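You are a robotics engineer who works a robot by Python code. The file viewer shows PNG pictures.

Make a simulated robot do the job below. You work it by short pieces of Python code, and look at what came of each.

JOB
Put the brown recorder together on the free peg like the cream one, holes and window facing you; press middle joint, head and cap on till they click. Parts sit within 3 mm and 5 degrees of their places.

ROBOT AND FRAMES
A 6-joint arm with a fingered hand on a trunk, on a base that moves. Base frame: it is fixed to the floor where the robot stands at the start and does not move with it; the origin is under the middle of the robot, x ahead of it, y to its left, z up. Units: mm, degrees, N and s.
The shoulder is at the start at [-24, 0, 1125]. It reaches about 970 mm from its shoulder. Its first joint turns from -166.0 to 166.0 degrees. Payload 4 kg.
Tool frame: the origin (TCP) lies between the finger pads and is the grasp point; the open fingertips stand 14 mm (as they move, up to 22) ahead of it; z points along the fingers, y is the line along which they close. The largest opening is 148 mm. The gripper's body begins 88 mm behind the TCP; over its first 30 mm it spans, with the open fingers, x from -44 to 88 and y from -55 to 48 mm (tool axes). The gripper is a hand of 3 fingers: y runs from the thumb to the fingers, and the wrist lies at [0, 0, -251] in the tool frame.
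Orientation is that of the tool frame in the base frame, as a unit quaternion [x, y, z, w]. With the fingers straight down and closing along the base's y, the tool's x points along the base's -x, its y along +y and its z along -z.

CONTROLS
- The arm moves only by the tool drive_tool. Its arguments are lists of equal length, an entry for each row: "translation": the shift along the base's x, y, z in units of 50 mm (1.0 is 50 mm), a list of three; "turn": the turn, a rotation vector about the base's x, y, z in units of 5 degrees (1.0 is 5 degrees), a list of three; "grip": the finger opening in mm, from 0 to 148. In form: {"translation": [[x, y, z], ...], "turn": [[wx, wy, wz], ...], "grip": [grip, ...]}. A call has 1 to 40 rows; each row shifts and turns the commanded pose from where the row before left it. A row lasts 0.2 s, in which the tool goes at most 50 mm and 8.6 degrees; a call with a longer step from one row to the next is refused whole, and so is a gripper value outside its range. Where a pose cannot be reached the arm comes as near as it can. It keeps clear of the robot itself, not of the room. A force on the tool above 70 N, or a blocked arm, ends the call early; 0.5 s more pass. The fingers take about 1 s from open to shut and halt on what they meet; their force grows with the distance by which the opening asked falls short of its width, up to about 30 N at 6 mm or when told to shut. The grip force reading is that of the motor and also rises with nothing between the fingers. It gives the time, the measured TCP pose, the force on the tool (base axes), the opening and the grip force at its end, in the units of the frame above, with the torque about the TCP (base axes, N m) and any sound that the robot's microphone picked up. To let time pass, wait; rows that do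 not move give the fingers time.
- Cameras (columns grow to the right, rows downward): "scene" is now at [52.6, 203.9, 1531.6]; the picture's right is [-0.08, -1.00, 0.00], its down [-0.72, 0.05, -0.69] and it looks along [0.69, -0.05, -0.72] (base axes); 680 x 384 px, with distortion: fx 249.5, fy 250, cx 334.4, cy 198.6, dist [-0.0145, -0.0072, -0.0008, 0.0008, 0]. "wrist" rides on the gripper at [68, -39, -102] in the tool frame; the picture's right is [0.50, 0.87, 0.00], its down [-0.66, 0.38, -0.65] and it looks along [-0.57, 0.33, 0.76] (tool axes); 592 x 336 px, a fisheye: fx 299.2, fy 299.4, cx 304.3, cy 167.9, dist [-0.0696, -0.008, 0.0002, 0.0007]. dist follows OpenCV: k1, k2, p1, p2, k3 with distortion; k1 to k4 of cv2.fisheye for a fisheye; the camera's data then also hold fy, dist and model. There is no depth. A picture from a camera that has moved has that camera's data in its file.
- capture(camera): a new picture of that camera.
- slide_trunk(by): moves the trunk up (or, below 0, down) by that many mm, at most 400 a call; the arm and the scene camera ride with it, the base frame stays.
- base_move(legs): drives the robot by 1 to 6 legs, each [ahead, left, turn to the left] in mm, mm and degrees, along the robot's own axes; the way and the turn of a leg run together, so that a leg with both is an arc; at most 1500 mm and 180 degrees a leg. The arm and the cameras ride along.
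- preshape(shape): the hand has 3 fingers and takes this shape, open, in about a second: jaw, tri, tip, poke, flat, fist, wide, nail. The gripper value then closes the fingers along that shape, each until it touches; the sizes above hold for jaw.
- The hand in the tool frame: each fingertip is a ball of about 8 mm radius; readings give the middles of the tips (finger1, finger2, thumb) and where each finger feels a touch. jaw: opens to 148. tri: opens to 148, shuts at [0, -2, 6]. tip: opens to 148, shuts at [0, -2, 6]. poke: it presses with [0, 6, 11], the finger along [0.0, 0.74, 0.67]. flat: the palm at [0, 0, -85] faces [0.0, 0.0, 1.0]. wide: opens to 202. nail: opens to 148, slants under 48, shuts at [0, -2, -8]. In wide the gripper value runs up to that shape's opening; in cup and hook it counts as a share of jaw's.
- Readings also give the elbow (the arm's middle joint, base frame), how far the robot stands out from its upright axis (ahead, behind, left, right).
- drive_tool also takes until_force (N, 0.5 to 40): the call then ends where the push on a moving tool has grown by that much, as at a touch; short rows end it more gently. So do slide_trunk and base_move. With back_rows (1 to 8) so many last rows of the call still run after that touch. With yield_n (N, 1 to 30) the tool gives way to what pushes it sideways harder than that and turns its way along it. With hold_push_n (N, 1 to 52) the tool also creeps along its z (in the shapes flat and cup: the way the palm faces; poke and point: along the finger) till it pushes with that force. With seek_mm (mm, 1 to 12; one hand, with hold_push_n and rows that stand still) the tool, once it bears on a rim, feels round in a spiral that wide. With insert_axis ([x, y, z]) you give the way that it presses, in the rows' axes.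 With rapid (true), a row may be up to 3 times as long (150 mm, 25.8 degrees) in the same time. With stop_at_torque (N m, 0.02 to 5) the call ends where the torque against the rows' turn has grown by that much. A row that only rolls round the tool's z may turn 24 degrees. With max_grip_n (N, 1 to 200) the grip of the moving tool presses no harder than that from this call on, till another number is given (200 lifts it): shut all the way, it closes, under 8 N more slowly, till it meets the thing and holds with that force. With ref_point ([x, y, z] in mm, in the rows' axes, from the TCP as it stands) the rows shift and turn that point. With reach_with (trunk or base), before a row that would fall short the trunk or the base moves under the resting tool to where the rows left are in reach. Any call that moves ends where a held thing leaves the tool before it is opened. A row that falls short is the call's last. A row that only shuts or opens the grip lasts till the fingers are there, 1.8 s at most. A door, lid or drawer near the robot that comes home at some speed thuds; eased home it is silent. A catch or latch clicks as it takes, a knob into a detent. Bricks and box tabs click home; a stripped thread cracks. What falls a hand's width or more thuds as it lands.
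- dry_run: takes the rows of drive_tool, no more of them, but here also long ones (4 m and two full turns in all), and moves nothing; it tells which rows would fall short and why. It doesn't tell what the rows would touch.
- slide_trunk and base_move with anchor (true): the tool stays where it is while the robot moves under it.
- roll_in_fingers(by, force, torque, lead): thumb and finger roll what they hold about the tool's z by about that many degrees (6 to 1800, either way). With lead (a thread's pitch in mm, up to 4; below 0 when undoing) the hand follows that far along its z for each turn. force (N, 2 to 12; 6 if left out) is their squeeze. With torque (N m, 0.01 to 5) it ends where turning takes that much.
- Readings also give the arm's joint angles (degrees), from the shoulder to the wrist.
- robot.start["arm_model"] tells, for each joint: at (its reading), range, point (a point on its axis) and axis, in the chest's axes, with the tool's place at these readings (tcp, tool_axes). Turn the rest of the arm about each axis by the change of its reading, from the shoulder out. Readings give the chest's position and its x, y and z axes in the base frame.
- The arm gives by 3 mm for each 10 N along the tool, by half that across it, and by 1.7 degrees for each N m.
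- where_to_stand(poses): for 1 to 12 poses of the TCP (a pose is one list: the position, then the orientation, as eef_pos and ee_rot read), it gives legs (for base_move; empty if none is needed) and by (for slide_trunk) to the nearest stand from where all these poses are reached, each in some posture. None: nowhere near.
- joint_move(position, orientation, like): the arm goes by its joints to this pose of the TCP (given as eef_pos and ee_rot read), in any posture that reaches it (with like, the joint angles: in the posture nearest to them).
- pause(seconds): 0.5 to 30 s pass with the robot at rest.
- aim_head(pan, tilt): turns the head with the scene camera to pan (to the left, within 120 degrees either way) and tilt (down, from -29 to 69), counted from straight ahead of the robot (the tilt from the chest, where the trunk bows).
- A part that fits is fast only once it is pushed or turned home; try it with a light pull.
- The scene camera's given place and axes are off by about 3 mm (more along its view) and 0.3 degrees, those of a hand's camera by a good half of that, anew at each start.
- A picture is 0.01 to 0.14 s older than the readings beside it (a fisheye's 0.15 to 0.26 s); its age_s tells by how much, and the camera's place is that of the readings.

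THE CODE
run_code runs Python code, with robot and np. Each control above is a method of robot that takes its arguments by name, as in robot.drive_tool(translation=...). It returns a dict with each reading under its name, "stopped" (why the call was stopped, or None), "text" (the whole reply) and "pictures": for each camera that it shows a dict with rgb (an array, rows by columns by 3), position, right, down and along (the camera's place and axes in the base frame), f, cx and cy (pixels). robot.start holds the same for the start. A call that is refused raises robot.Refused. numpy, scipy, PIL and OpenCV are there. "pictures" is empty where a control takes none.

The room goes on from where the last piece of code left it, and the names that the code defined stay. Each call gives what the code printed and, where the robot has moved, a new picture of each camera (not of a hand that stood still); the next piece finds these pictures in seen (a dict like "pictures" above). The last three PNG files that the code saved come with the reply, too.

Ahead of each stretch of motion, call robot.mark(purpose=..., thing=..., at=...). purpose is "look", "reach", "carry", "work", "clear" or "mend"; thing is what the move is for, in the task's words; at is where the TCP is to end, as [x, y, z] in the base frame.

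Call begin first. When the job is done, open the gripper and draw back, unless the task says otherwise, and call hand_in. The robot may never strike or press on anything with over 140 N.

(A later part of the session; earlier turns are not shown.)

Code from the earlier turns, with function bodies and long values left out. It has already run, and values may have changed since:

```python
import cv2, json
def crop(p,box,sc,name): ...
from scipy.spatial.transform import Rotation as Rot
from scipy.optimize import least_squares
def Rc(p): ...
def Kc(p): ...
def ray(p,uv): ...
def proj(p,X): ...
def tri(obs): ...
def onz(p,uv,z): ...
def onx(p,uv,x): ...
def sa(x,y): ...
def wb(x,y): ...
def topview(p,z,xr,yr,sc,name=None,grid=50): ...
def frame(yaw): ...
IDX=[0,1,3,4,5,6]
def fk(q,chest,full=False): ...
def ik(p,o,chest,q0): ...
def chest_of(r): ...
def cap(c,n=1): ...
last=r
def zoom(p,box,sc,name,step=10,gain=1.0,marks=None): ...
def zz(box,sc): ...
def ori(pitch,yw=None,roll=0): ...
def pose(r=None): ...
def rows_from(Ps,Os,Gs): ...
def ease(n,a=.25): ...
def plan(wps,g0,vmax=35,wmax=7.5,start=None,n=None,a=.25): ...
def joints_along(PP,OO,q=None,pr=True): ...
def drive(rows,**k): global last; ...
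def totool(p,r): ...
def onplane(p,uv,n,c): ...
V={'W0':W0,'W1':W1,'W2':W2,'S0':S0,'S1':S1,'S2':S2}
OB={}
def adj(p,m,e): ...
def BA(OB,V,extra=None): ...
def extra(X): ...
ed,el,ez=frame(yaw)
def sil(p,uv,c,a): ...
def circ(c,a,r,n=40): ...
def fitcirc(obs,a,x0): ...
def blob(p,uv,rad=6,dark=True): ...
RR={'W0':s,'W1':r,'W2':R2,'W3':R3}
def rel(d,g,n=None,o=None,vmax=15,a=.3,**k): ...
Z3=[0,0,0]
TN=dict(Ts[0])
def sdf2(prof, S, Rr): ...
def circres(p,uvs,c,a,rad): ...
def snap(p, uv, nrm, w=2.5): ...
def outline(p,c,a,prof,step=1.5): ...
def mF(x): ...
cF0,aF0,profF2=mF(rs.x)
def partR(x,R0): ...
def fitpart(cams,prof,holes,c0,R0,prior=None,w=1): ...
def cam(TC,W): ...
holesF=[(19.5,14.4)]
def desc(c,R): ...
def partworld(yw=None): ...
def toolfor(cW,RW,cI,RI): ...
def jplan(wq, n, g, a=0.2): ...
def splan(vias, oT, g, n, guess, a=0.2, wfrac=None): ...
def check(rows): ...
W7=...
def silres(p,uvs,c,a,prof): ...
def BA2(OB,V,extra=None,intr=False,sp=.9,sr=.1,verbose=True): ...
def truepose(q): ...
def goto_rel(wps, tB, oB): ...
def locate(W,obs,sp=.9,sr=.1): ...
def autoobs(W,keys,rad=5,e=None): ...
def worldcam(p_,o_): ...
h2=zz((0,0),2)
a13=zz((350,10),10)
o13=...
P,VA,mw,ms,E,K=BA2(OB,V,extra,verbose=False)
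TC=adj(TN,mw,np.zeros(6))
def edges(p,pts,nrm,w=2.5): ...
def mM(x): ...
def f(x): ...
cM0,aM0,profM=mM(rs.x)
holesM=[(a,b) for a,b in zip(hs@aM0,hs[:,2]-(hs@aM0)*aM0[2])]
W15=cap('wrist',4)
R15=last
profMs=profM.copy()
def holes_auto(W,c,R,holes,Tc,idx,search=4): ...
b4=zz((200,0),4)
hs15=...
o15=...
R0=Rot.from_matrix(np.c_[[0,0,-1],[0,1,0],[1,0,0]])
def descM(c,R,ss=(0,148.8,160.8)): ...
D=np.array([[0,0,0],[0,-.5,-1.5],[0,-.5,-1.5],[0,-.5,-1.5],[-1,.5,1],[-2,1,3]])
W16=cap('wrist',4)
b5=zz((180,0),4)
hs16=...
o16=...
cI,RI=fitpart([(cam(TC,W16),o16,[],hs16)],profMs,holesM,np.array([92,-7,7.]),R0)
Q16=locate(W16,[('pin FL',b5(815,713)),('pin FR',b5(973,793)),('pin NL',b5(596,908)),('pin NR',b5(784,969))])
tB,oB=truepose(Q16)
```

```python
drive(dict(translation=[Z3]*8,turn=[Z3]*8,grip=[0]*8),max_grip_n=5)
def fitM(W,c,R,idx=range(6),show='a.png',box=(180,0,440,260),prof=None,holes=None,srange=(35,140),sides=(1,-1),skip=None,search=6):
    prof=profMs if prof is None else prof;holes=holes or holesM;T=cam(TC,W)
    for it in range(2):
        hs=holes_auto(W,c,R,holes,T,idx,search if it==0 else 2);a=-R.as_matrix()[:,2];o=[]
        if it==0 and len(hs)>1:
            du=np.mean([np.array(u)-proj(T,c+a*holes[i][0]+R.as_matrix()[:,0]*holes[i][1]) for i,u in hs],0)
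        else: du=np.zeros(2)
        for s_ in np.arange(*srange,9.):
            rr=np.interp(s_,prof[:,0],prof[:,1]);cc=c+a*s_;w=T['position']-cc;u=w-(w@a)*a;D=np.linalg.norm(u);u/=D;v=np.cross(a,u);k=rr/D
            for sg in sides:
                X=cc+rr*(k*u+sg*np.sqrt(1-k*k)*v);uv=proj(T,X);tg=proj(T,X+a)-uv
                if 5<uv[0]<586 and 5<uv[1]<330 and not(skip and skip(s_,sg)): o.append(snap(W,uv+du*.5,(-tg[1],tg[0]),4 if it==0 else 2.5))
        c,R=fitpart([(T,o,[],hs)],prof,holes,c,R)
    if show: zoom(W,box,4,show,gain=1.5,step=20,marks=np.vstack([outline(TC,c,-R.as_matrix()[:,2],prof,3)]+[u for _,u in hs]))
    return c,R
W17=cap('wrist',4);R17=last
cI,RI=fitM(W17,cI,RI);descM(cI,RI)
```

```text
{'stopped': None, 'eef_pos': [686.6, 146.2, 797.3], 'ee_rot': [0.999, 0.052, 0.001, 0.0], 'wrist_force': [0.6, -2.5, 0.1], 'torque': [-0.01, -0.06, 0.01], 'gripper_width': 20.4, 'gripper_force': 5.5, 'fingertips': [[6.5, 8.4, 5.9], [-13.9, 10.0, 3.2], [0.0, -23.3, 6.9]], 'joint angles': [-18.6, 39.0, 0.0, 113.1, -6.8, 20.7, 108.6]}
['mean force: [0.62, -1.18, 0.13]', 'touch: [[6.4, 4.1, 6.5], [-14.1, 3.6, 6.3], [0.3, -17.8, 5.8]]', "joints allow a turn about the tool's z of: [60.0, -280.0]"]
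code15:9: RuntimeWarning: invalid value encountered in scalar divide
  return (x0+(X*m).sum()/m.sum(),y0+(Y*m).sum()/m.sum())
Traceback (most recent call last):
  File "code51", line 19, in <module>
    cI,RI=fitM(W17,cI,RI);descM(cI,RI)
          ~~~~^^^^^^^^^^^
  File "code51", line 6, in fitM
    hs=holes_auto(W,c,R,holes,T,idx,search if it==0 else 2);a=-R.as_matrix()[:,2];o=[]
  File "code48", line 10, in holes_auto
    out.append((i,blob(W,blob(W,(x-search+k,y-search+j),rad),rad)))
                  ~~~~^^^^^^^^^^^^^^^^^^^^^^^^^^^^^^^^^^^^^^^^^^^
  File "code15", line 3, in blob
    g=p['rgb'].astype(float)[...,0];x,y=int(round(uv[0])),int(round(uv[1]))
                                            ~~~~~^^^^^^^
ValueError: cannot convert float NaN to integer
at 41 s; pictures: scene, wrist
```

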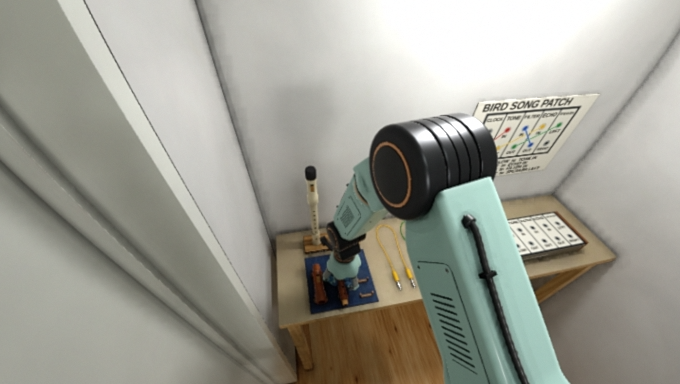

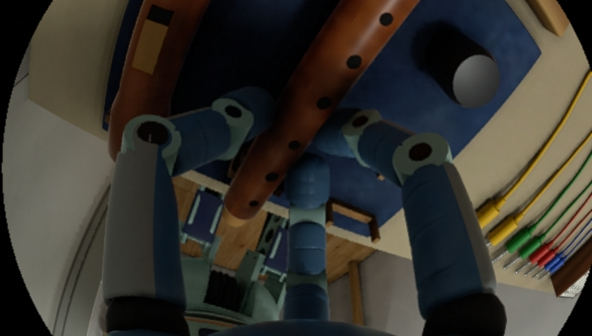

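```python
def holes_seed(W,seeds,rad=8):
    out=[]
    for i,u in seeds:
        try:
            b=blob(W,u,rad);b=blob(W,b,rad)
            if np.linalg.norm(np.array(b)-u)<3: out.append((i,b));continue
        except Exception: pass
        out.append((i,u));print('seed kept',i)
    return out
def fitM(W,c,R,seeds,show='a.png',box=(180,0,440,260),prof=None,holes=None,srange=(35,140),skip=None,rad=8,extra_o=(),circles=(),prior=None):
    prof=profMs if prof is None else prof;holes=holes or holesM;T=cam(TC,W);hs=holes_seed(W,seeds,rad) if rad else seeds
    a=-R.as_matrix()[:,2]
    du=np.mean([np.array(u)-proj(T,c+a*holes[i][0]+R.as_matrix()[:,0]*holes[i][1]) for i,u in hs],0)
    for it in range(3):
        a=-R.as_matrix()[:,2];o=list(extra_o)
        for s_ in np.arange(*srange,7.):
            rr=np.interp(s_,prof[:,0],prof[:,1]);cc=c+a*s_;w=T['position']-cc;u=w-(w@a)*a;D=np.linalg.norm(u);u/=D;v=np.cross(a,u);k=rr/D
            for sg in (1,-1):
                X=cc+rr*(k*u+sg*np.sqrt(1-k*k)*v);uv=proj(T,X);tg=proj(T,X+a)-uv
                if 5<uv[0]<586 and 5<uv[1]<330 and not(skip and skip(s_,sg)): o.append(snap(W,uv+du*(.5 if it==0 else 0),(-tg[1],tg[0]),4.5 if it==0 else 2.5))
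        c,R=fitpart([(T,o,list(circles),hs)],prof,holes,c,R,prior=prior)
    if show: zoom(W,box,4,show,gain=1.5,step=20,marks=np.vstack([outline(TC,c,-R.as_matrix()[:,2],prof,3)]+[u for _,u in hs]))
    return c,R
cI,RI=fitM(W17,cI,RI,[(0,(386,19)),(1,(353.5,62)),(2,(324,103)),(3,(294,145)),(4,(272,177)),(5,(254,203.5))]);descM(cI,RI)
for f_ in R17['fingertips']:
    w=RI.inv().apply(np.array(f_)-cI);print('tip in part',w.round(1),np.hypot(*w[:2]).round(1))
```

```text
res 0.3 max 2.35 sd [0.16 0.22 0.66 0.51 0.29 0.11]
res 0.32 max 1.17 sd [0.17 0.24 0.7  0.55 0.3  0.12]
res 0.32 max 1.11 sd [0.17 0.24 0.69 0.55 0.3  0.12]
axis at x=0 [ 0.  -7.6  8.4] s 90.7 | axis dir y 0.1 z 0.6 deg | roll 15.7 [[90.7, -7.4, 9.4], [-58.1, -7.7, 7.7], [-70.1, -7.7, 7.6]]
tip in part [  6.8  14.7 -84.2] 16.2
tip in part [   9.6   15.6 -104.6] 18.3
tip in part [ -2.9 -15.5 -90.7] 15.8
at 41 s; pictures: a.png
```

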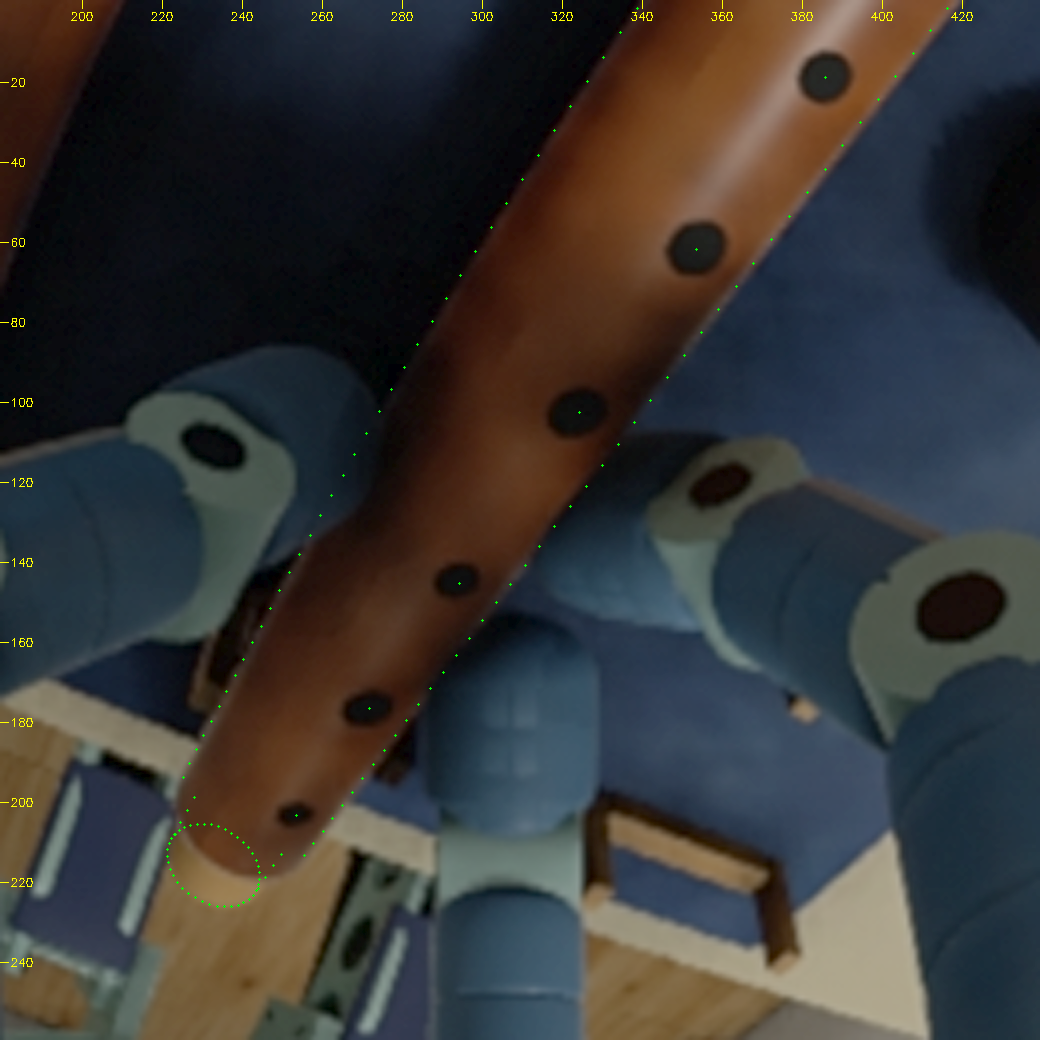

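```python
robot.mark(purpose="carry",thing="middle joint",at=[851,110,895])
rel([0,-1,20],0,n=4)
W18=cap('wrist',4);R18=last
zoom(W18,(180,0,440,260),4,'a.png',gain=1.5,step=20,marks=outline(TC,cI,-RI.as_matrix()[:,2],profMs,3))
```

```text
{'stopped': None, 'eef_pos': [686.6, 145.0, 817.6], 'ee_rot': [0.999, 0.052, 0.001, -0.001], 'wrist_force': [0.8, -0.2, -0.5], 'torque': [-0.03, 0.0, -0.02], 'gripper_width': 21.5, 'gripper_force': 5.1, 'fingertips': [[5.3, 7.5, 6.4], [-14.2, 9.2, 2.8], [-0.2, -24.2, 5.9]], 'joint angles': [-18.7, 36.1, 0.0, 113.8, -6.1, 22.9, 107.9]}
['touch: [[5.1, 3.3, 5.7], [-12.9, 1.6, 4.8], [0.3, -19.2, 7.1]]', "joints allow a turn about the tool's z of: [60.0, -280.0]"]
at 42 s; pictures: scene, wrist, a.png
```

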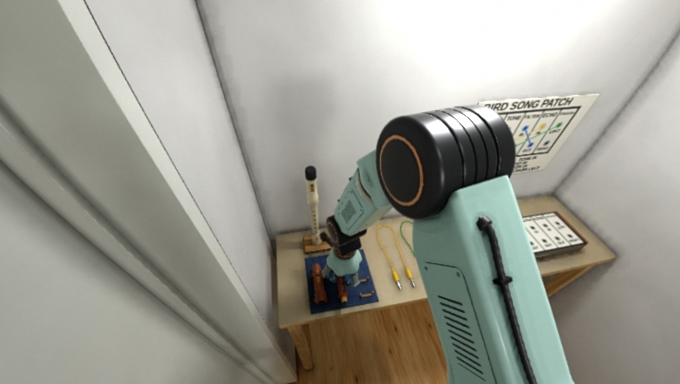

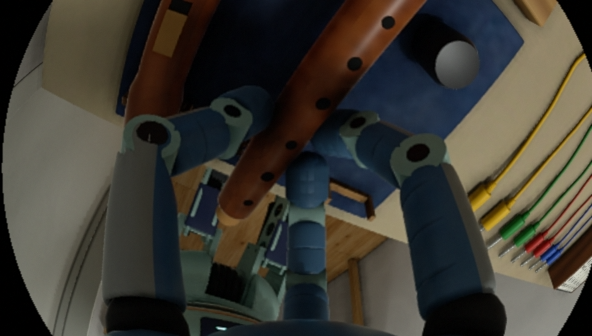

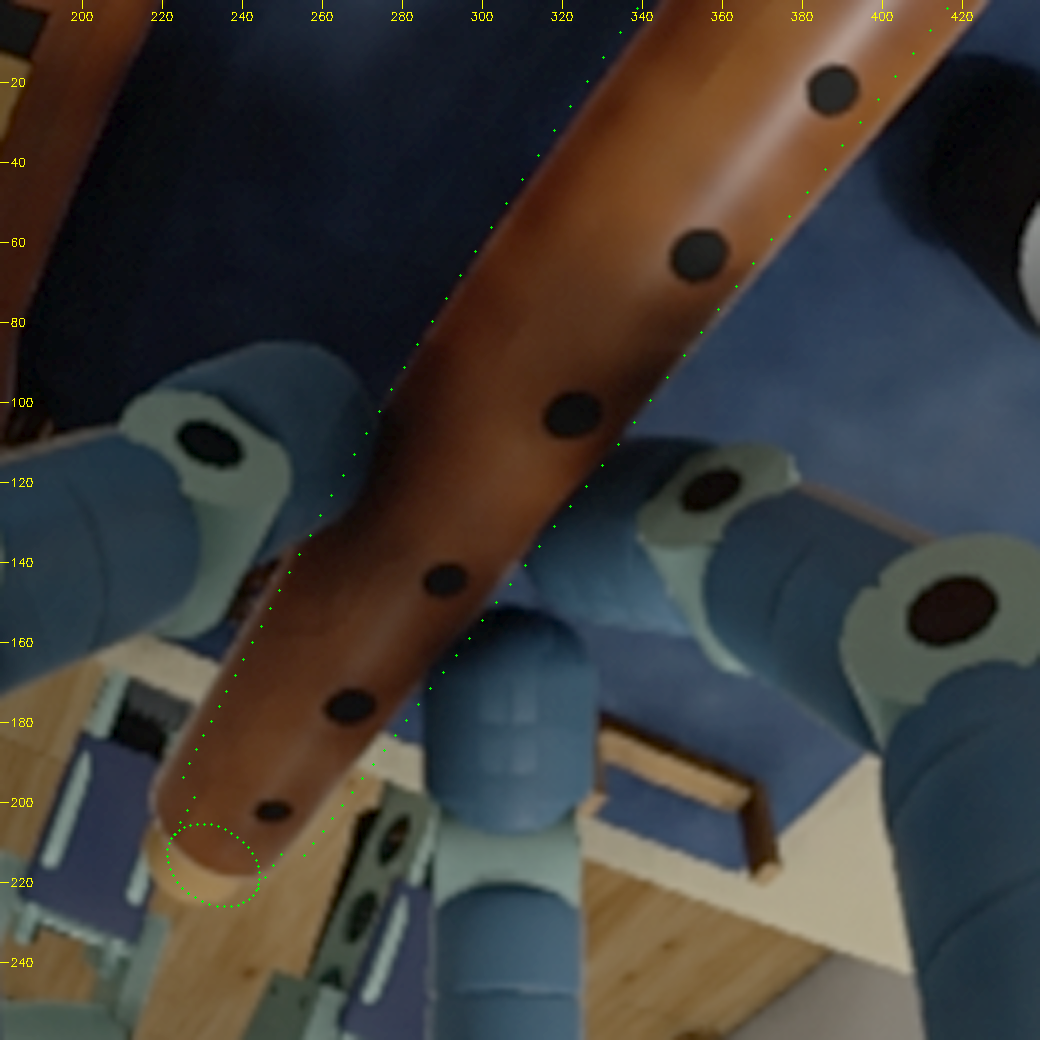

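```python
sd18=[(i,b5(*u)) for i,u in enumerate([(833,89),(700,255),(572,414),(445,580),(351,706),(273,811)])]
c18,R18p=fitM(W18,cI,RI,sd18,show=None);descM(c18,R18p)
last=robot.pause(seconds=2);print(last['fingertips'],last.get('touch'),last.get('mean force'))
W19=cap('wrist',4)
print([np.round(np.array(b[1])-a[1],1).tolist() for a,b in zip(holes_seed(W18,sd18),holes_seed(W19,sd18))])
cI,RI=fitM(W19,c18,R18p,sd18);descM(cI,RI)
```

```text
res 0.55 max 4.02 sd [0.18 0.24 0.72 0.54 0.32 0.12]
res 0.29 max 1.32 sd [0.18 0.23 0.7  0.53 0.3  0.12]
res 0.29 max 1.26 sd [0.18 0.23 0.7  0.53 0.3  0.12]
axis at x=0 [ 0.  -8.2  8.6] s 90.0 | axis dir y 2.4 z 1.2 deg | roll 13.9 [[89.9, -4.4, 10.5], [-58.7, -10.7, 7.4], [-70.7, -11.2, 7.1]]
[[5.3, 7.5, 6.4], [-14.2, 9.2, 2.8], [-0.2, -24.2, 5.9]] [[5.1, 3.5, 6.2], [-12.7, 2.4, 5.0], [0.1, -19.1, 6.9]] [0.17, -0.01, -0.45]
[[0.0, 0.0], [-0.0, -0.0], [-0.1, -0.0], [-0.1, -0.1], [0.0, 0.0], [-0.0, 0.0]]
res 0.31 max 2.12 sd [0.18 0.22 0.69 0.52 0.3  0.12]
res 0.29 max 1.27 sd [0.18 0.22 0.69 0.52 0.3  0.12]
res 0.29 max 1.29 sd [0.18 0.22 0.69 0.52 0.3  0.12]
axis at x=0 [ 0.  -8.3  8.5] s 90.1 | axis dir y 2.4 z 1.2 deg | roll 14.2 [[90.0, -4.4, 10.4], [-58.7, -10.8, 7.3], [-70.6, -11.3, 7.1]]
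at 44 s; pictures: scene, wrist, a.png
```

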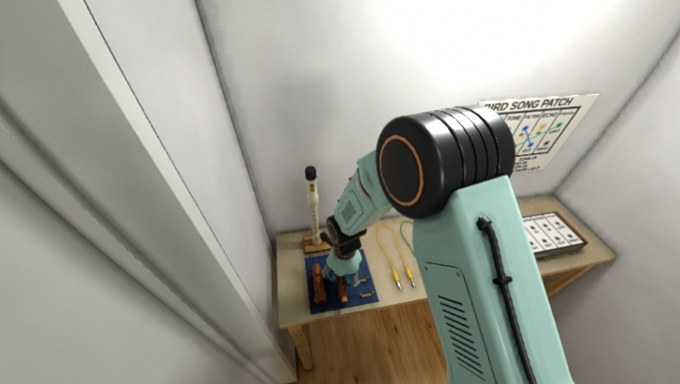

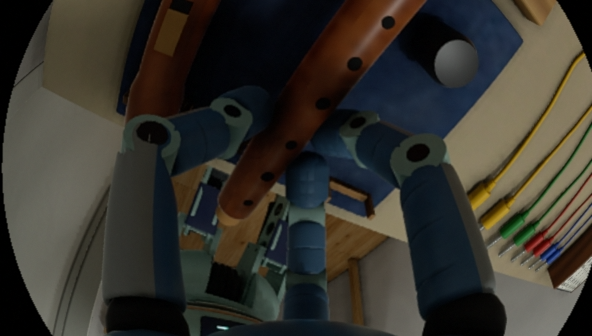

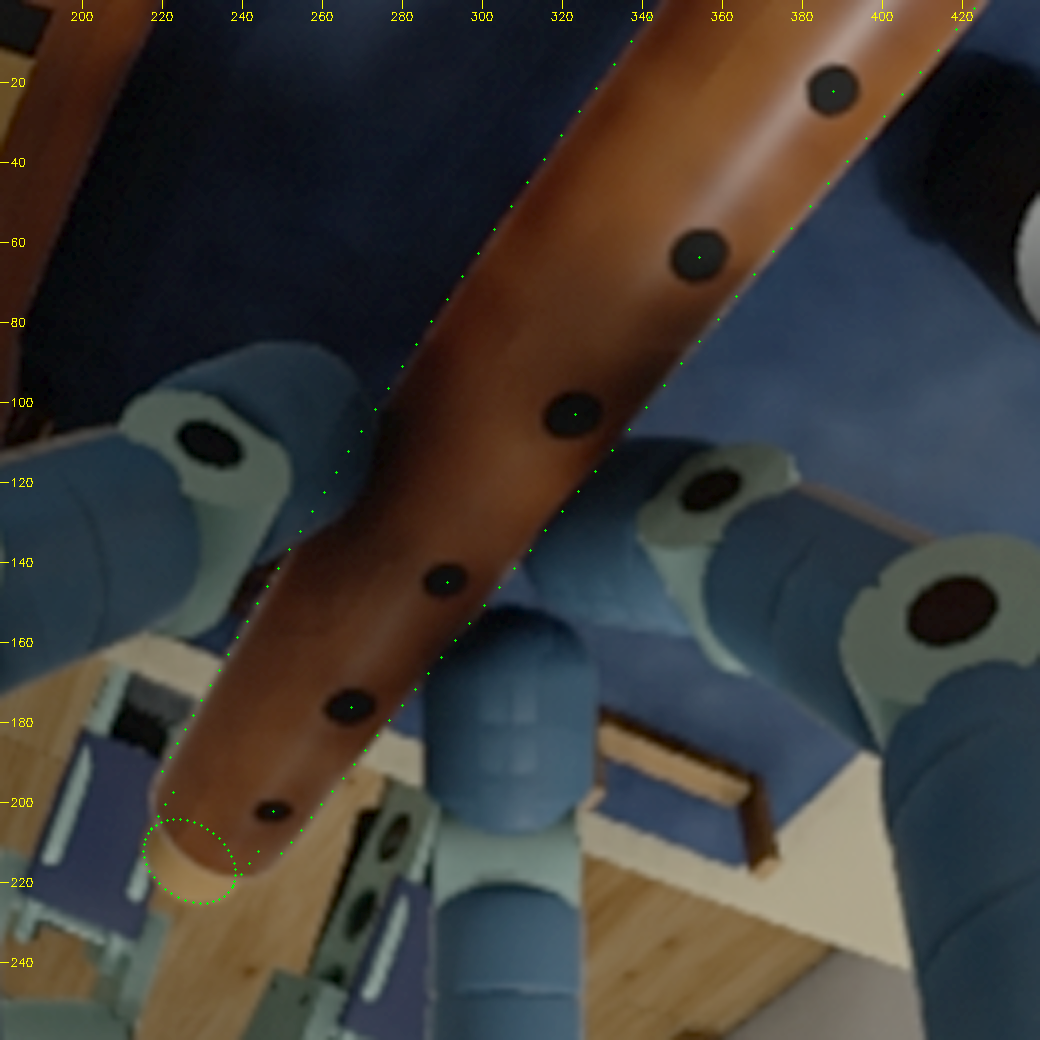

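```python
footTop=np.array([859.4,115.2,836.2]);off=np.array([.6,.4,.3])
pT,oT=toolfor(footTop+[0,0,12+160.8],partworld(6.8),cI,RI);print(pT)
PP,OO,GG,Q=splan([[708,144,868],[775,133,922],pT-off],oT,0,19,[-18,50,0,120,20,-90,85],wfrac=[0,.16,.62,1])
aI=-RI.as_matrix()[:,2]
for p_,o_,q_ in zip(PP,OO,Q): print(p_.round(0),'tip',(p_+o_.apply(cI+160.8*aI)).round(0),'top',(p_+o_.apply(cI-18*aI)).round(0),q_[IDX].round(0),'cam',(p_+o_.apply([75,-43.5,-112])).round(0),'pip',(p_+o_.apply([0,-60,-38])).round(0))
rows=rows_from(PP,OO,GG);ok=check(rows)
```

```text
[849.875 108.095 919.097]
[687. 145. 818.] tip [615. 149. 810.] top [794. 160. 807.] [-19.  36. 114.  -6.  23. 108.] cam [756. 196. 930.] pip [680. 205. 856.]
[687. 145. 821.] tip [616. 149. 813.] top [795. 160. 811.] [-19.  36. 114.  -6.  22. 108.] cam [756. 195. 934.] pip [681. 204. 859.]
[689. 145. 827.] tip [618. 150. 817.] top [797. 159. 821.] [-18.  34. 116.  -5.  20. 107.] cam [755. 193. 943.] pip [682. 204. 866.]
[693. 145. 837.] tip [622. 151. 824.] top [800. 158. 837.] [-18.  32. 118.  -4.  17. 107.] cam [754. 189. 957.] pip [684. 203. 878.]
[698. 145. 850.] tip [629. 152. 833.] top [806. 156. 857.] [-18.  30. 121.  -3.  13. 106.] cam [751. 184. 976.] pip [688. 201. 892.]
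[704. 144. 862.] tip [637. 154. 840.] top [811. 153. 878.] [-17.  27. 124.  -2.   7. 105.] cam [749. 178. 992.] pip [692. 200. 905.]
[712. 144. 873.] tip [646. 155. 845.] top [817. 150. 898.] [-17.  26. 126.   0.   1. 104.] cam [ 745.  173. 1008.] pip [697. 198. 916.]
[720. 143. 885.] tip [658. 156. 851.] top [823. 146. 920.] [-17.  24. 129.   2.  -7. 103.] cam [ 741.  168. 1023.] pip [702. 196. 928.]
[731. 141. 896.] tip [673. 157. 856.] top [829. 141. 943.] [-17.  24. 132.   5. -15. 101.] cam [ 736.  163. 1036.] pip [709. 194. 938.]
[742. 139. 907.] tip [690. 157. 860.] top [834. 136. 964.] [-17.  24. 135.   8. -25.  99.] cam [ 732.  159. 1047.] pip [717. 193. 947.]
[754. 137. 915.] tip [708. 156. 863.] top [838. 132. 983.] [-18.  25. 136.  10. -34.  98.] cam [ 728.  157. 1053.] pip [725. 191. 952.]
[766. 135. 921.] tip [726. 154. 864.] top [842. 129. 997.] [-19.  27. 137.  13. -44.  96.] cam [ 725.  157. 1055.] pip [735. 190. 953.]
[778. 132. 922.] tip [745. 151. 861.] top [ 846.  126. 1006.] [-19.  31. 137.  16. -52.  94.] cam [ 725.  158. 1051.] pip [745. 188. 951.]
[790. 129. 922.] tip [763. 147. 858.] top [ 850.  124. 1012.] [-20.  34. 135.  18. -60.  93.] cam [ 725.  160. 1044.] pip [756. 187. 946.]
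[803. 125. 922.] tip [783. 141. 855.] top [ 853.  122. 1018.] [-21.  39. 134.  20. -68.  91.] cam [ 727.  162. 1036.] pip [768. 184. 940.]
[816. 121. 921.] tip [804. 135. 852.] top [ 856.  120. 1022.] [-21.  43. 131.  23. -76.  90.] cam [ 730.  164. 1026.] pip [781. 181. 934.]
[829. 116. 921.] tip [826. 127. 850.] top [ 858.  118. 1025.] [-21.  48. 127.  25. -84.  88.] cam [ 734.  166. 1013.] pip [796. 178. 927.]
[840. 112. 920.] tip [842. 121. 849.] top [ 858.  116. 1027.] [-21.  52. 124.  26. -90.  87.] cam [ 738.  167. 1002.] pip [808. 175. 921.]
[846. 109. 919.] tip [854. 117. 848.] top [ 859.  115. 1027.] [-21.  55. 121.  27. -93.  87.] cam [741. 168. 993.] pip [816. 173. 917.]
[849. 108. 919.] tip [859. 115. 848.] top [ 859.  115. 1027.] [-21.  56. 120.  28. -95.  87.] cam [743. 168. 990.] pip [819. 172. 915.]
19 rows; max turn 7.1 max step 15.5
every row is in reach
fingertips at the last pose, as now bent (base frame): [[854.0, 99.0, 924.0], [852.0, 98.0, 905.0], [859.0, 131.0, 917.0]]
at 44 s; pictures: scene, wrist
```

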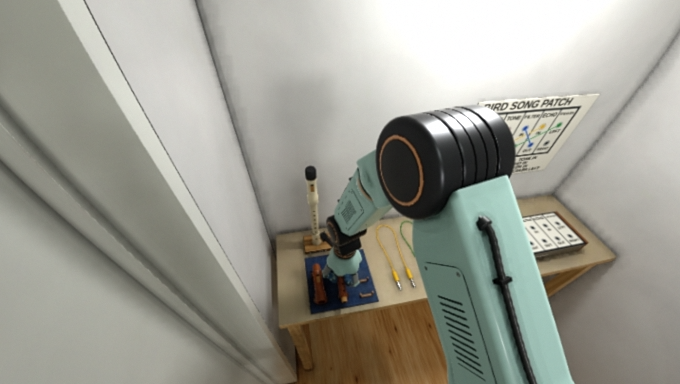

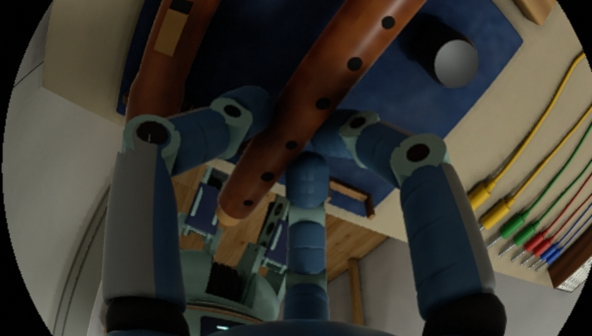

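```python
drive(rows)
W20=cap('wrist',6);S20=cap('scene',4);R20=last
q=adj(W20,mw,np.zeros(6))
zoom(W20,(160,130,320,310),6,'a.png',gain=1.5,marks=np.vstack([outline(TC,cI,-RI.as_matrix()[:,2],profMs,3),outline(q,footTop,-ez,profF2,3)]))
zoom(W20,(0,0,592,336),2,'b.png',gain=1.3,step=50,marks=proj(q,[P[k] for k in P if not k.startswith('m h')]))
```

```text
{'stopped': None, 'eef_pos': [849.4, 108.4, 918.4], 'ee_rot': [0.7, -0.032, 0.711, 0.062], 'wrist_force': [0.0, -0.7, -0.7], 'torque': [0.02, -0.02, -0.03], 'gripper_width': 21.5, 'gripper_force': 5.5, 'fingertips': [[5.3, 7.5, 6.4], [-12.7, 8.0, 2.9], [0.5, -23.8, 6.2]], 'joint angles': [-21.3, 56.0, 0.0, 119.7, 28.6, -94.8, 86.5]}
['touch: [[4.8, 1.5, 6.0], [-12.9, 2.0, 5.7], [0.0, -19.3, 6.9]]', "joints allow a turn about the tool's z of: [80.0, -250.0]"]
at 48 s; pictures: scene, wrist, a.png, b.png
```

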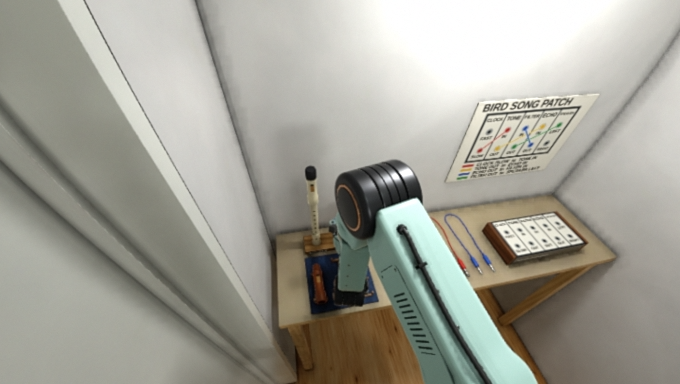

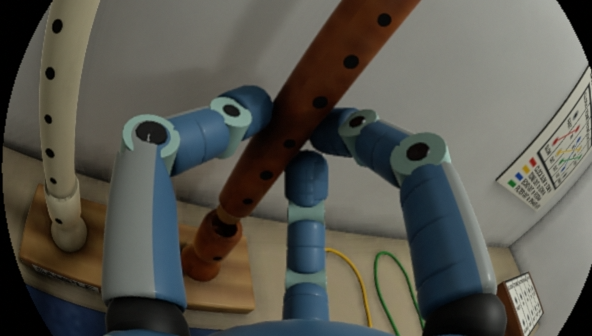

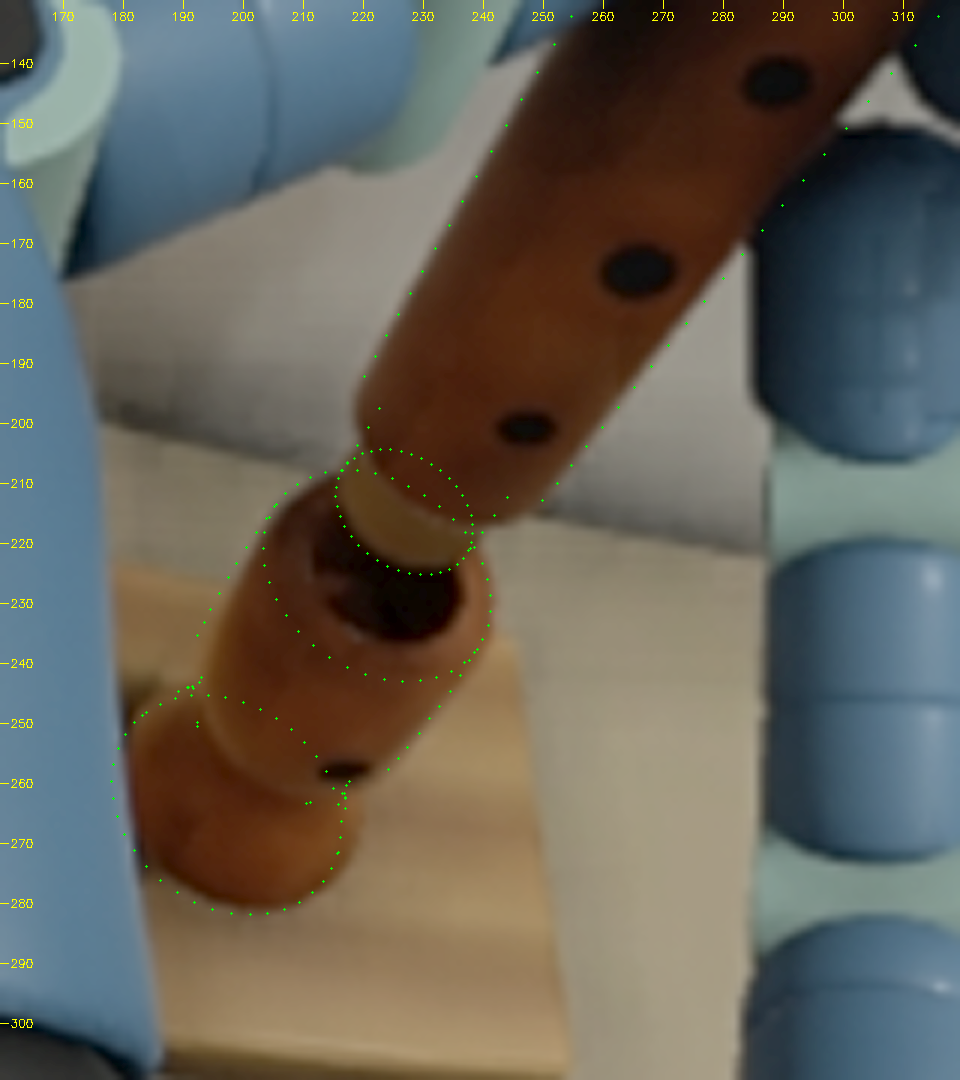

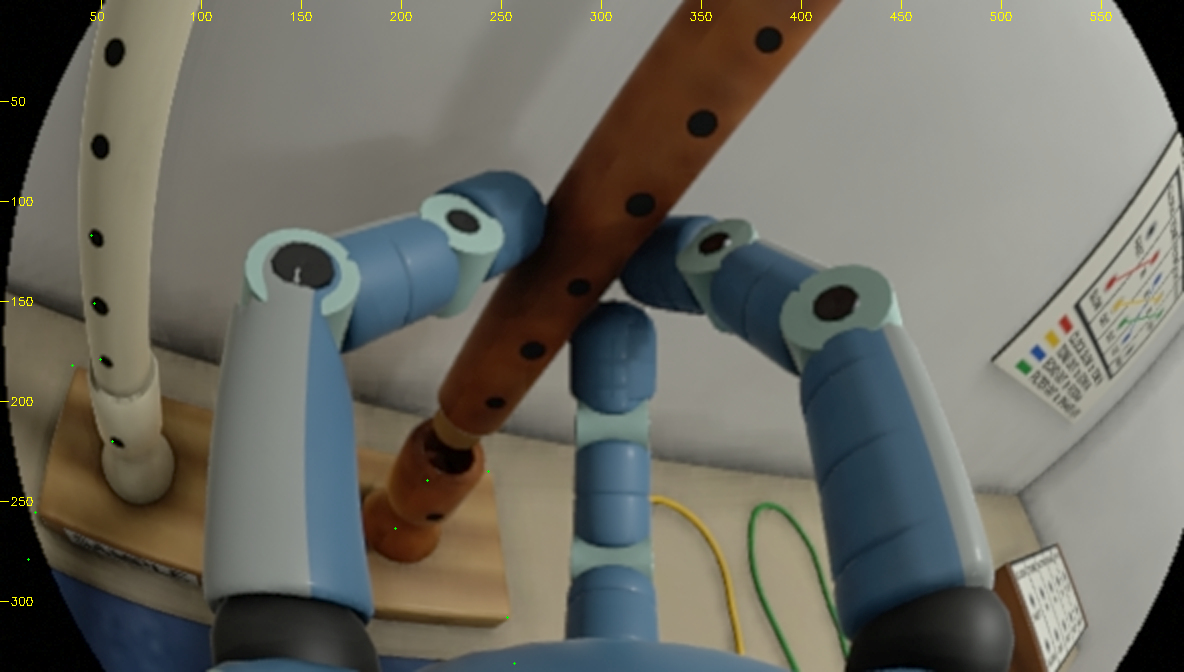

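```python
a20=zz((160,130),6)
sd=[(i,h2(*u)) for i,u in enumerate([(768,40),(702,123),(640,204),(579,287),(533,350),(496,402)])]
ten=[a20(*u) for u in[(340,505),(360,540),(400,565),(445,567),(468,545)]];sho=[a20(*u) for u in[(355,410),(372,460),(420,500),(480,523),(520,515)]]
cI,RI=fitM(W20,cI,RI,sd,show=None,extra_o=ten,circles=[((148.8,10.1),sho)],skip=lambda s_,sg:78<s_<112);descM(cI,RI)
ob20=[('c h4',blob(W20,h2(96,238),6)),('c h5',blob(W20,h2(100,305),6)),('c h6',blob(W20,h2(106,361),5)),('c foot hole',h2(118,442)),('stand FR top',h2(510,621)),('stand BR top',a20(517,643)),('stand FL top',h2(40,517)),('stand BL top',h2(78,368))]
V['W20']=W20;RR['W20']=R20
for k,u in ob20: OB[k].append(('W20',u))
P,VA,mw,ms,E,K=BA2(OB,V,extra,verbose=False);TC=adj(TN,mw,np.zeros(6));print(E['W20'],[np.round(proj(VA['W20'],P[k])-u,1).tolist() for k,u in ob20])
cI,RI=fitM(W20,cI,RI,sd,show=None,extra_o=ten,circles=[((148.8,10.1),sho)],skip=lambda s_,sg:78<s_<112);descM(cI,RI)
Q20=VA['W20'];tB,oB=truepose(Q20)
oF_=[a20(*u) for u in[(262,530),(240,580),(215,640),(203,690),(490,630),(455,690),(415,745),(362,810),(350,860),(310,895),(255,908),(195,893),(150,862),(135,735)]]
rimo=[a20(*u) for u in[(325,478),(280,505),(265,550),(285,610),(340,660),(410,682),(470,660),(495,610),(485,555)]]
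rimi=[a20(*u) for u in[(315,525),(312,560),(335,605),(375,635),(420,640),(455,620),(465,585)]]
cW,RW=fitpart([(Q20,oF_,[((0,12.7),rimo),((0,8.5),rimi)],[(0,a20(343,770))])],profF2,holesF,footTop,partworld(),prior=lambda c,R:np.r_[R[:2,2]*60,(c[2]-836.3)/.4])
def wdesc(c,R,s_=0):
    M=R.as_matrix();print('at',(c-s_*M[:,2]).round(1),'lean deg x,y',np.degrees(M[:2,2]).round(1),'yaw',np.degrees(np.arctan2(-M[1,0],-M[0,0])).round(1))
print('foot');wdesc(cW,RW);print('middle tip');wdesc(tB+oB.apply(cI),oB*RI,160.8)
zoom(W20,(160,130,320,310),6,'a.png',gain=1.5,marks=np.vstack([outline(TC,cI,-RI.as_matrix()[:,2],profMs,3),outline(Q20,cW,-RW.as_matrix()[:,2],profF2,3)]))
zoom(W20,(20,0,140,270),4,'b.png',gain=1.2)
print({k:P[k].round(1) for k in('c h4','c h5','c h6','c foot hole','peg base','stand FR top','stand FL top','stand BR top','stand BL top')})
```

```text
res 0.19 max 0.6 sd [0.18 0.21 0.6  0.48 0.22 0.09]
res 0.19 max 0.61 sd [0.19 0.21 0.61 0.47 0.22 0.09]
res 0.19 max 0.61 sd [0.19 0.21 0.61 0.48 0.22 0.09]
axis at x=0 [ 0.  -8.7  9.4] s 89.9 | axis dir y 1.8 z 1.0 deg | roll 11.2 [[89.8, -5.8, 11.0], [-58.9, -10.5, 8.4], [-70.9, -10.9, 8.2]]
cost 84.6 mw [-0.069  2.081  2.549  0.146  0.005  0.146] sd [0.5   0.592 0.579 0.089 0.08  0.109] 
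ms [ 0.089  3.292 -0.333 -0.122 -0.21   0.249] K [0. 0. 0. 0. 0.]
[-0.201  0.935  0.599 -0.109  0.09  -0.005] [[0.1, 0.1], [-0.0, 0.1], [-0.0, 0.1], [-0.2, 0.7], [0.5, -0.7], [-0.1, 0.1], [-0.2, -0.7], [-0.4, -0.1]]
res 0.19 max 0.61 sd [0.19 0.21 0.6  0.47 0.22 0.09]
res 0.19 max 0.61 sd [0.19 0.21 0.61 0.47 0.22 0.09]
res 0.19 max 0.61 sd [0.19 0.21 0.61 0.47 0.22 0.09]
axis at x=0 [ 0.  -8.4  9.6] s 89.7 | axis dir y 2.0 z 1.0 deg | roll 11.3 [[89.7, -5.4, 11.1], [-59.0, -10.5, 8.5], [-71.0, -10.9, 8.3]]
res 0.35 max 1.07 sd [0.16 0.11 0.1  0.23 0.21 0.68]
foot
at [860.5 115.5 836.3] lean deg x,y [-0.2  0.6] yaw 9.6
middle tip
at [860.1 117.5 848.4] lean deg x,y [-0.1  0.5] yaw 3.7
{'c h4': array([835. , 222.7, 895.6]), 'c h5': array([835.9, 223.1, 874.4]), 'c h6': array([836.3, 223.1, 853.4]), 'c foot hole': array([833.8, 222.5, 817.3]), 'peg base': array([858.7, 114.8, 777.9]), 'stand FR top': array([829.3,  68.4, 777.9]), 'stand FL top': array([808.4, 263. , 777.1]), 'stand BR top': array([897.7,  74.6, 777.3]), 'stand BL top': array([876.7, 271. , 777.3])}
at 48 s; pictures: a.png, b.png
```

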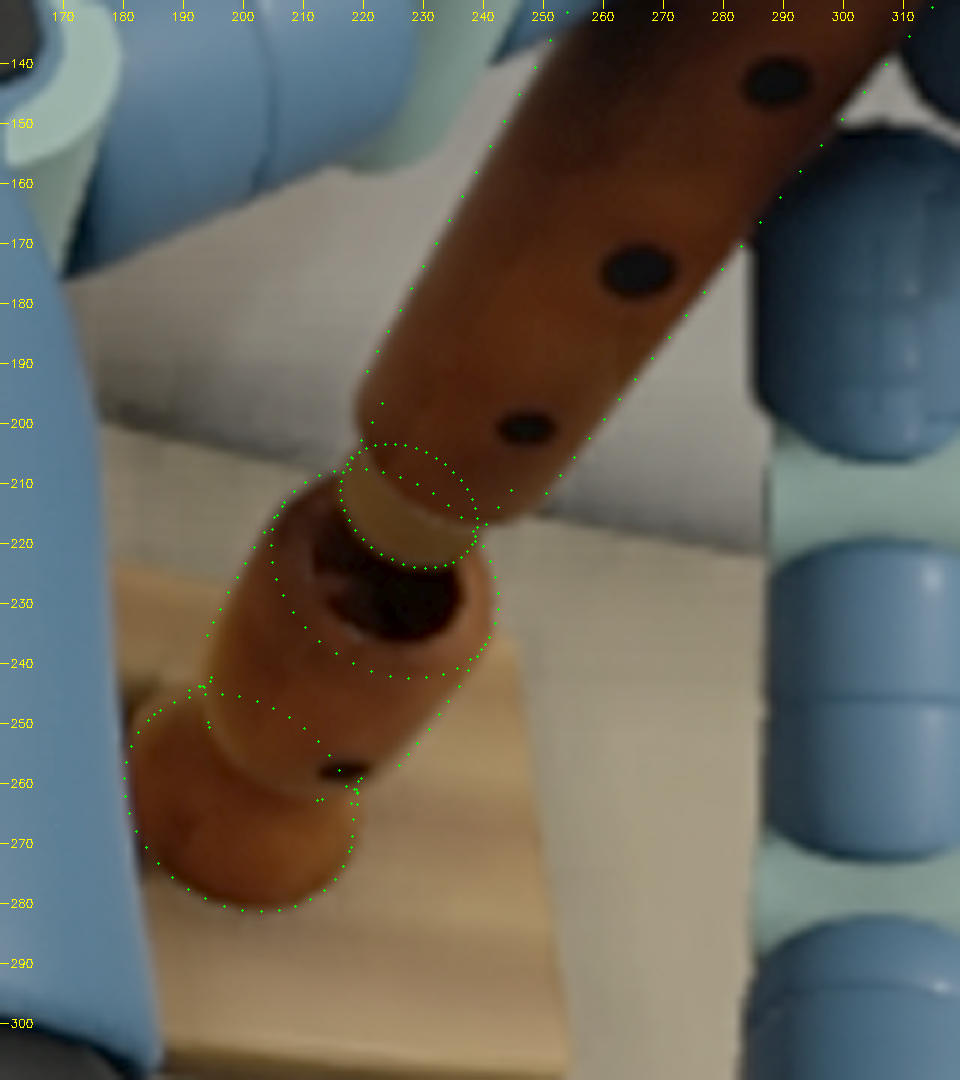

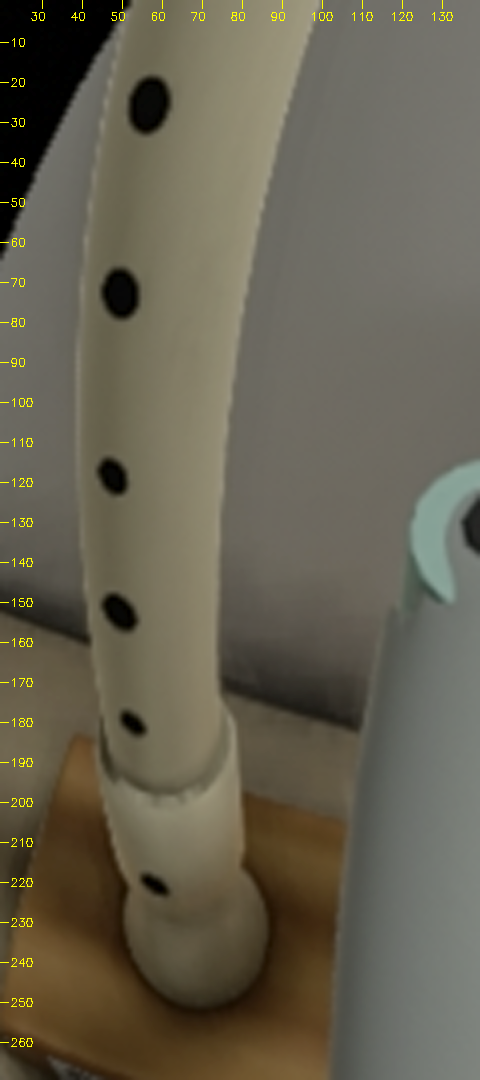

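```python
zoom(W20,(195,235,240,275),20,'a.png',gain=1.8,step=5)
zoom(W7,(80,0,150,65),14,'b.png',gain=1.3,step=5)
zoom(W20,(40,170,100,260),11,'c.png',gain=1.3,step=5)
```

```text
at 48 s; pictures: a.png, b.png, c.png
```

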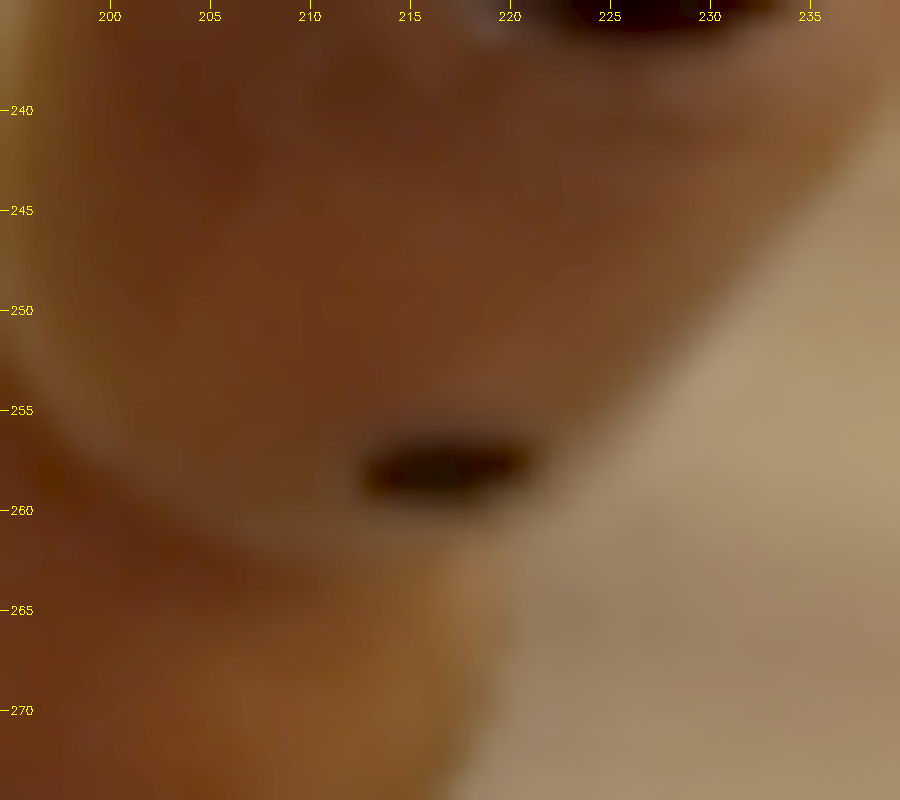

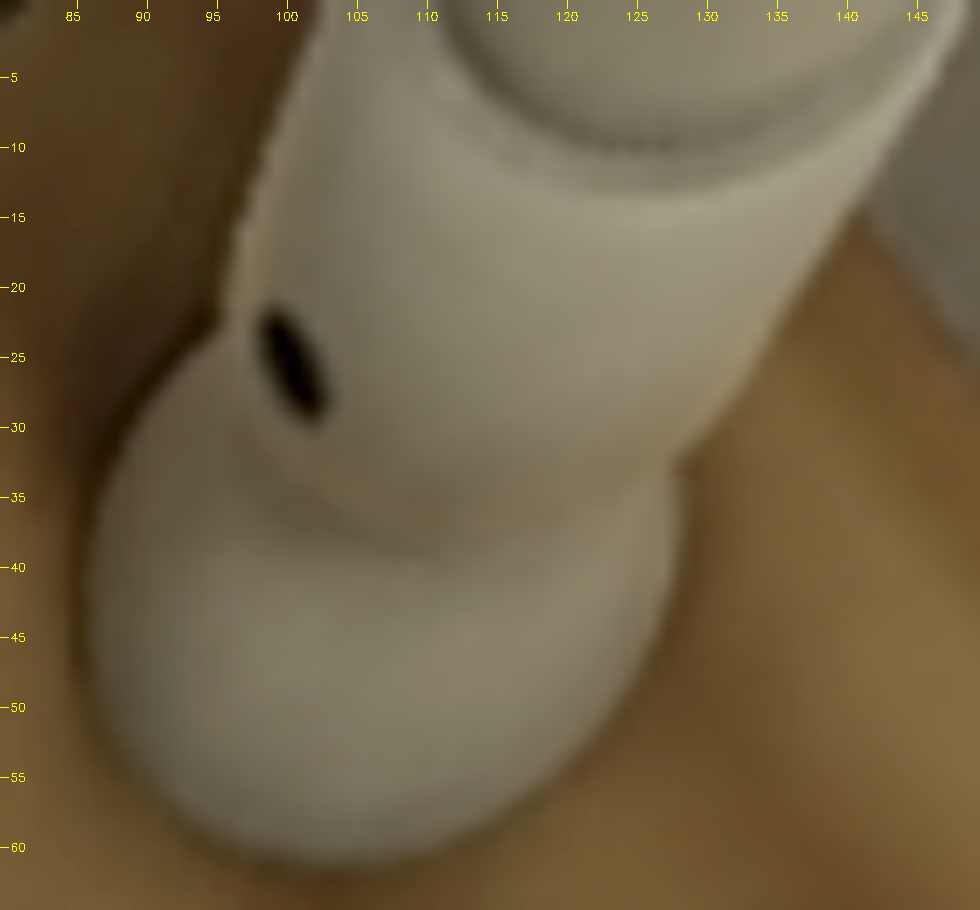

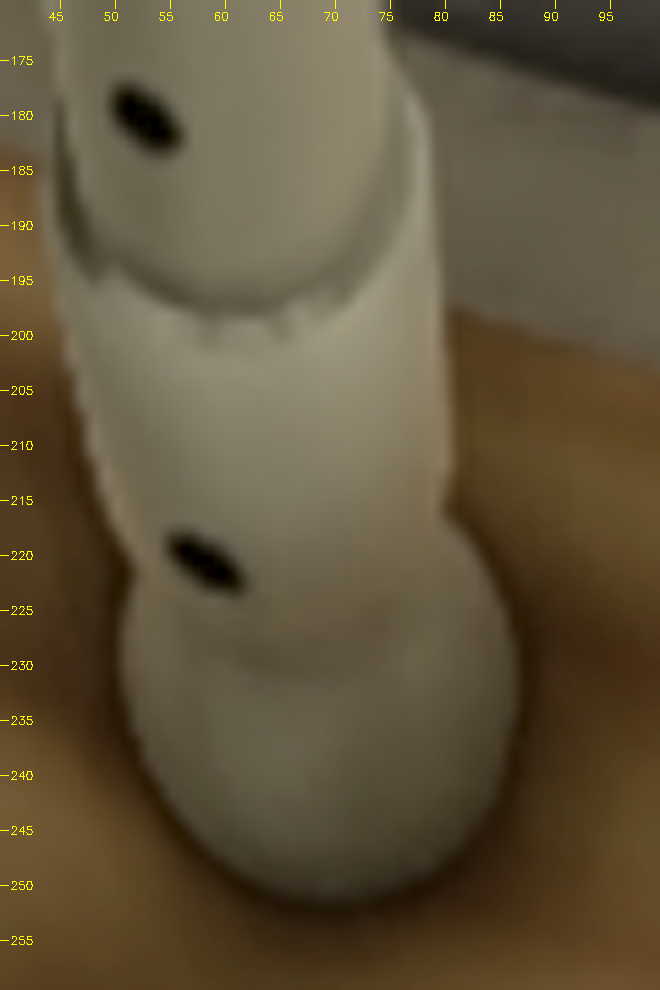

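```python
z7=zz((80,0),14);z20=zz((40,170),11);z21=zz((195,235),20)
cr7=[z7(*u) for u in[(315,20),(275,130),(240,230),(222,300),(180,365),(125,440),(92,540),(88,650),(120,750),(200,830),(340,868),(480,835),(590,750),(660,630),(682,510),(720,415),(800,300),(880,180),(950,60)]]
cr20=[z20(*u) for u in[(60,340),(82,430),(115,535),(122,610),(122,690),(160,800),(230,875),(330,906),(430,880),(495,800),(520,680),(495,580),(452,470),(447,360),(438,220)]]
br20=oF_[:4]+[z21(*u) for u in[(870,150),(760,270),(640,410)]]+oF_[7:]
views={'cream':[(VA['W7'],cr7,z7(294,367)),(VA['W20'],cr20,z20(206,563))],'brown':[(VA['W13'],o13,a13(526,521)),(VA['W20'],br20,z21(446,469))]}
def f(x):
    pr=profF2.copy();pr[:,1]+=x[0]+x[1]*(pr[:,0]-30)/30;res=[];j=6
    for n,(k,vs) in enumerate(views.items()):
        for p,o_,hu in vs:
            c=np.r_[x[j:j+2],836.3+x[j+2]];j+=3
            res+=[silres(p,o_,c,-ez,pr),[(c[2]-836.3)/4]];yw=np.radians(x[4+n]);X=c+[-x[2]*np.cos(yw),-x[2]*np.sin(yw),-x[3]]
            res.append((proj(p,X)-hu)*np.linalg.norm(X-p['position'])/p['f']*2)
            if k=='brown':
                ro,ri=(rimo,rimi) if p is VA['W20'] else ([a13(*u) for u in[(780,212),(720,240),(665,305),(641,390),(655,480),(705,555),(770,600),(830,607),(900,575),(948,505),(964,420),(945,330),(895,255),(840,220)]],[a13(*u) for u in[(795,275),(740,297),(705,355),(700,420),(725,485),(775,533),(825,542),(880,515),(915,455),(915,385),(885,320),(840,285)]])
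                res+=[circres(p,ro,c,ez,x[18]),circres(p,ri,c,ez,x[19])]
    res.append([(x[3]-19.5)/2])
    return np.concatenate(res)
x0=np.r_[0,0,13.6,19.5,6,8,847,224,0,847,224,0,859.5,115,0,860,115.3,0,12.6,8.5]
rs=least_squares(f,x0,loss='soft_l1',f_scale=.3,jac=lambda x:np.array([(f(x+d)-f(x-d))/.1 for d in np.eye(20)*.05]).T)
print(rs.x,np.abs(rs.fun).mean());print((np.sqrt(np.diag(np.linalg.inv(rs.jac.T@rs.jac)))*.2).round(2))
```

```text
[  0.565   0.459  14.46   19.736   8.317   9.759 847.799 224.372   0.971 848.64  225.05    0.524 861.653 113.402  -3.852 863.486 113.967  -4.225  13.049
   8.799] 0.26611726420776344
[0.06 0.06 0.22 0.43 0.69 0.81 0.31 0.26 0.76 0.39 0.26 0.75 0.21 0.14 0.35 0.5  0.26 0.77 0.08 0.08]
at 48 s; pictures: none, as the robot has not moved
```

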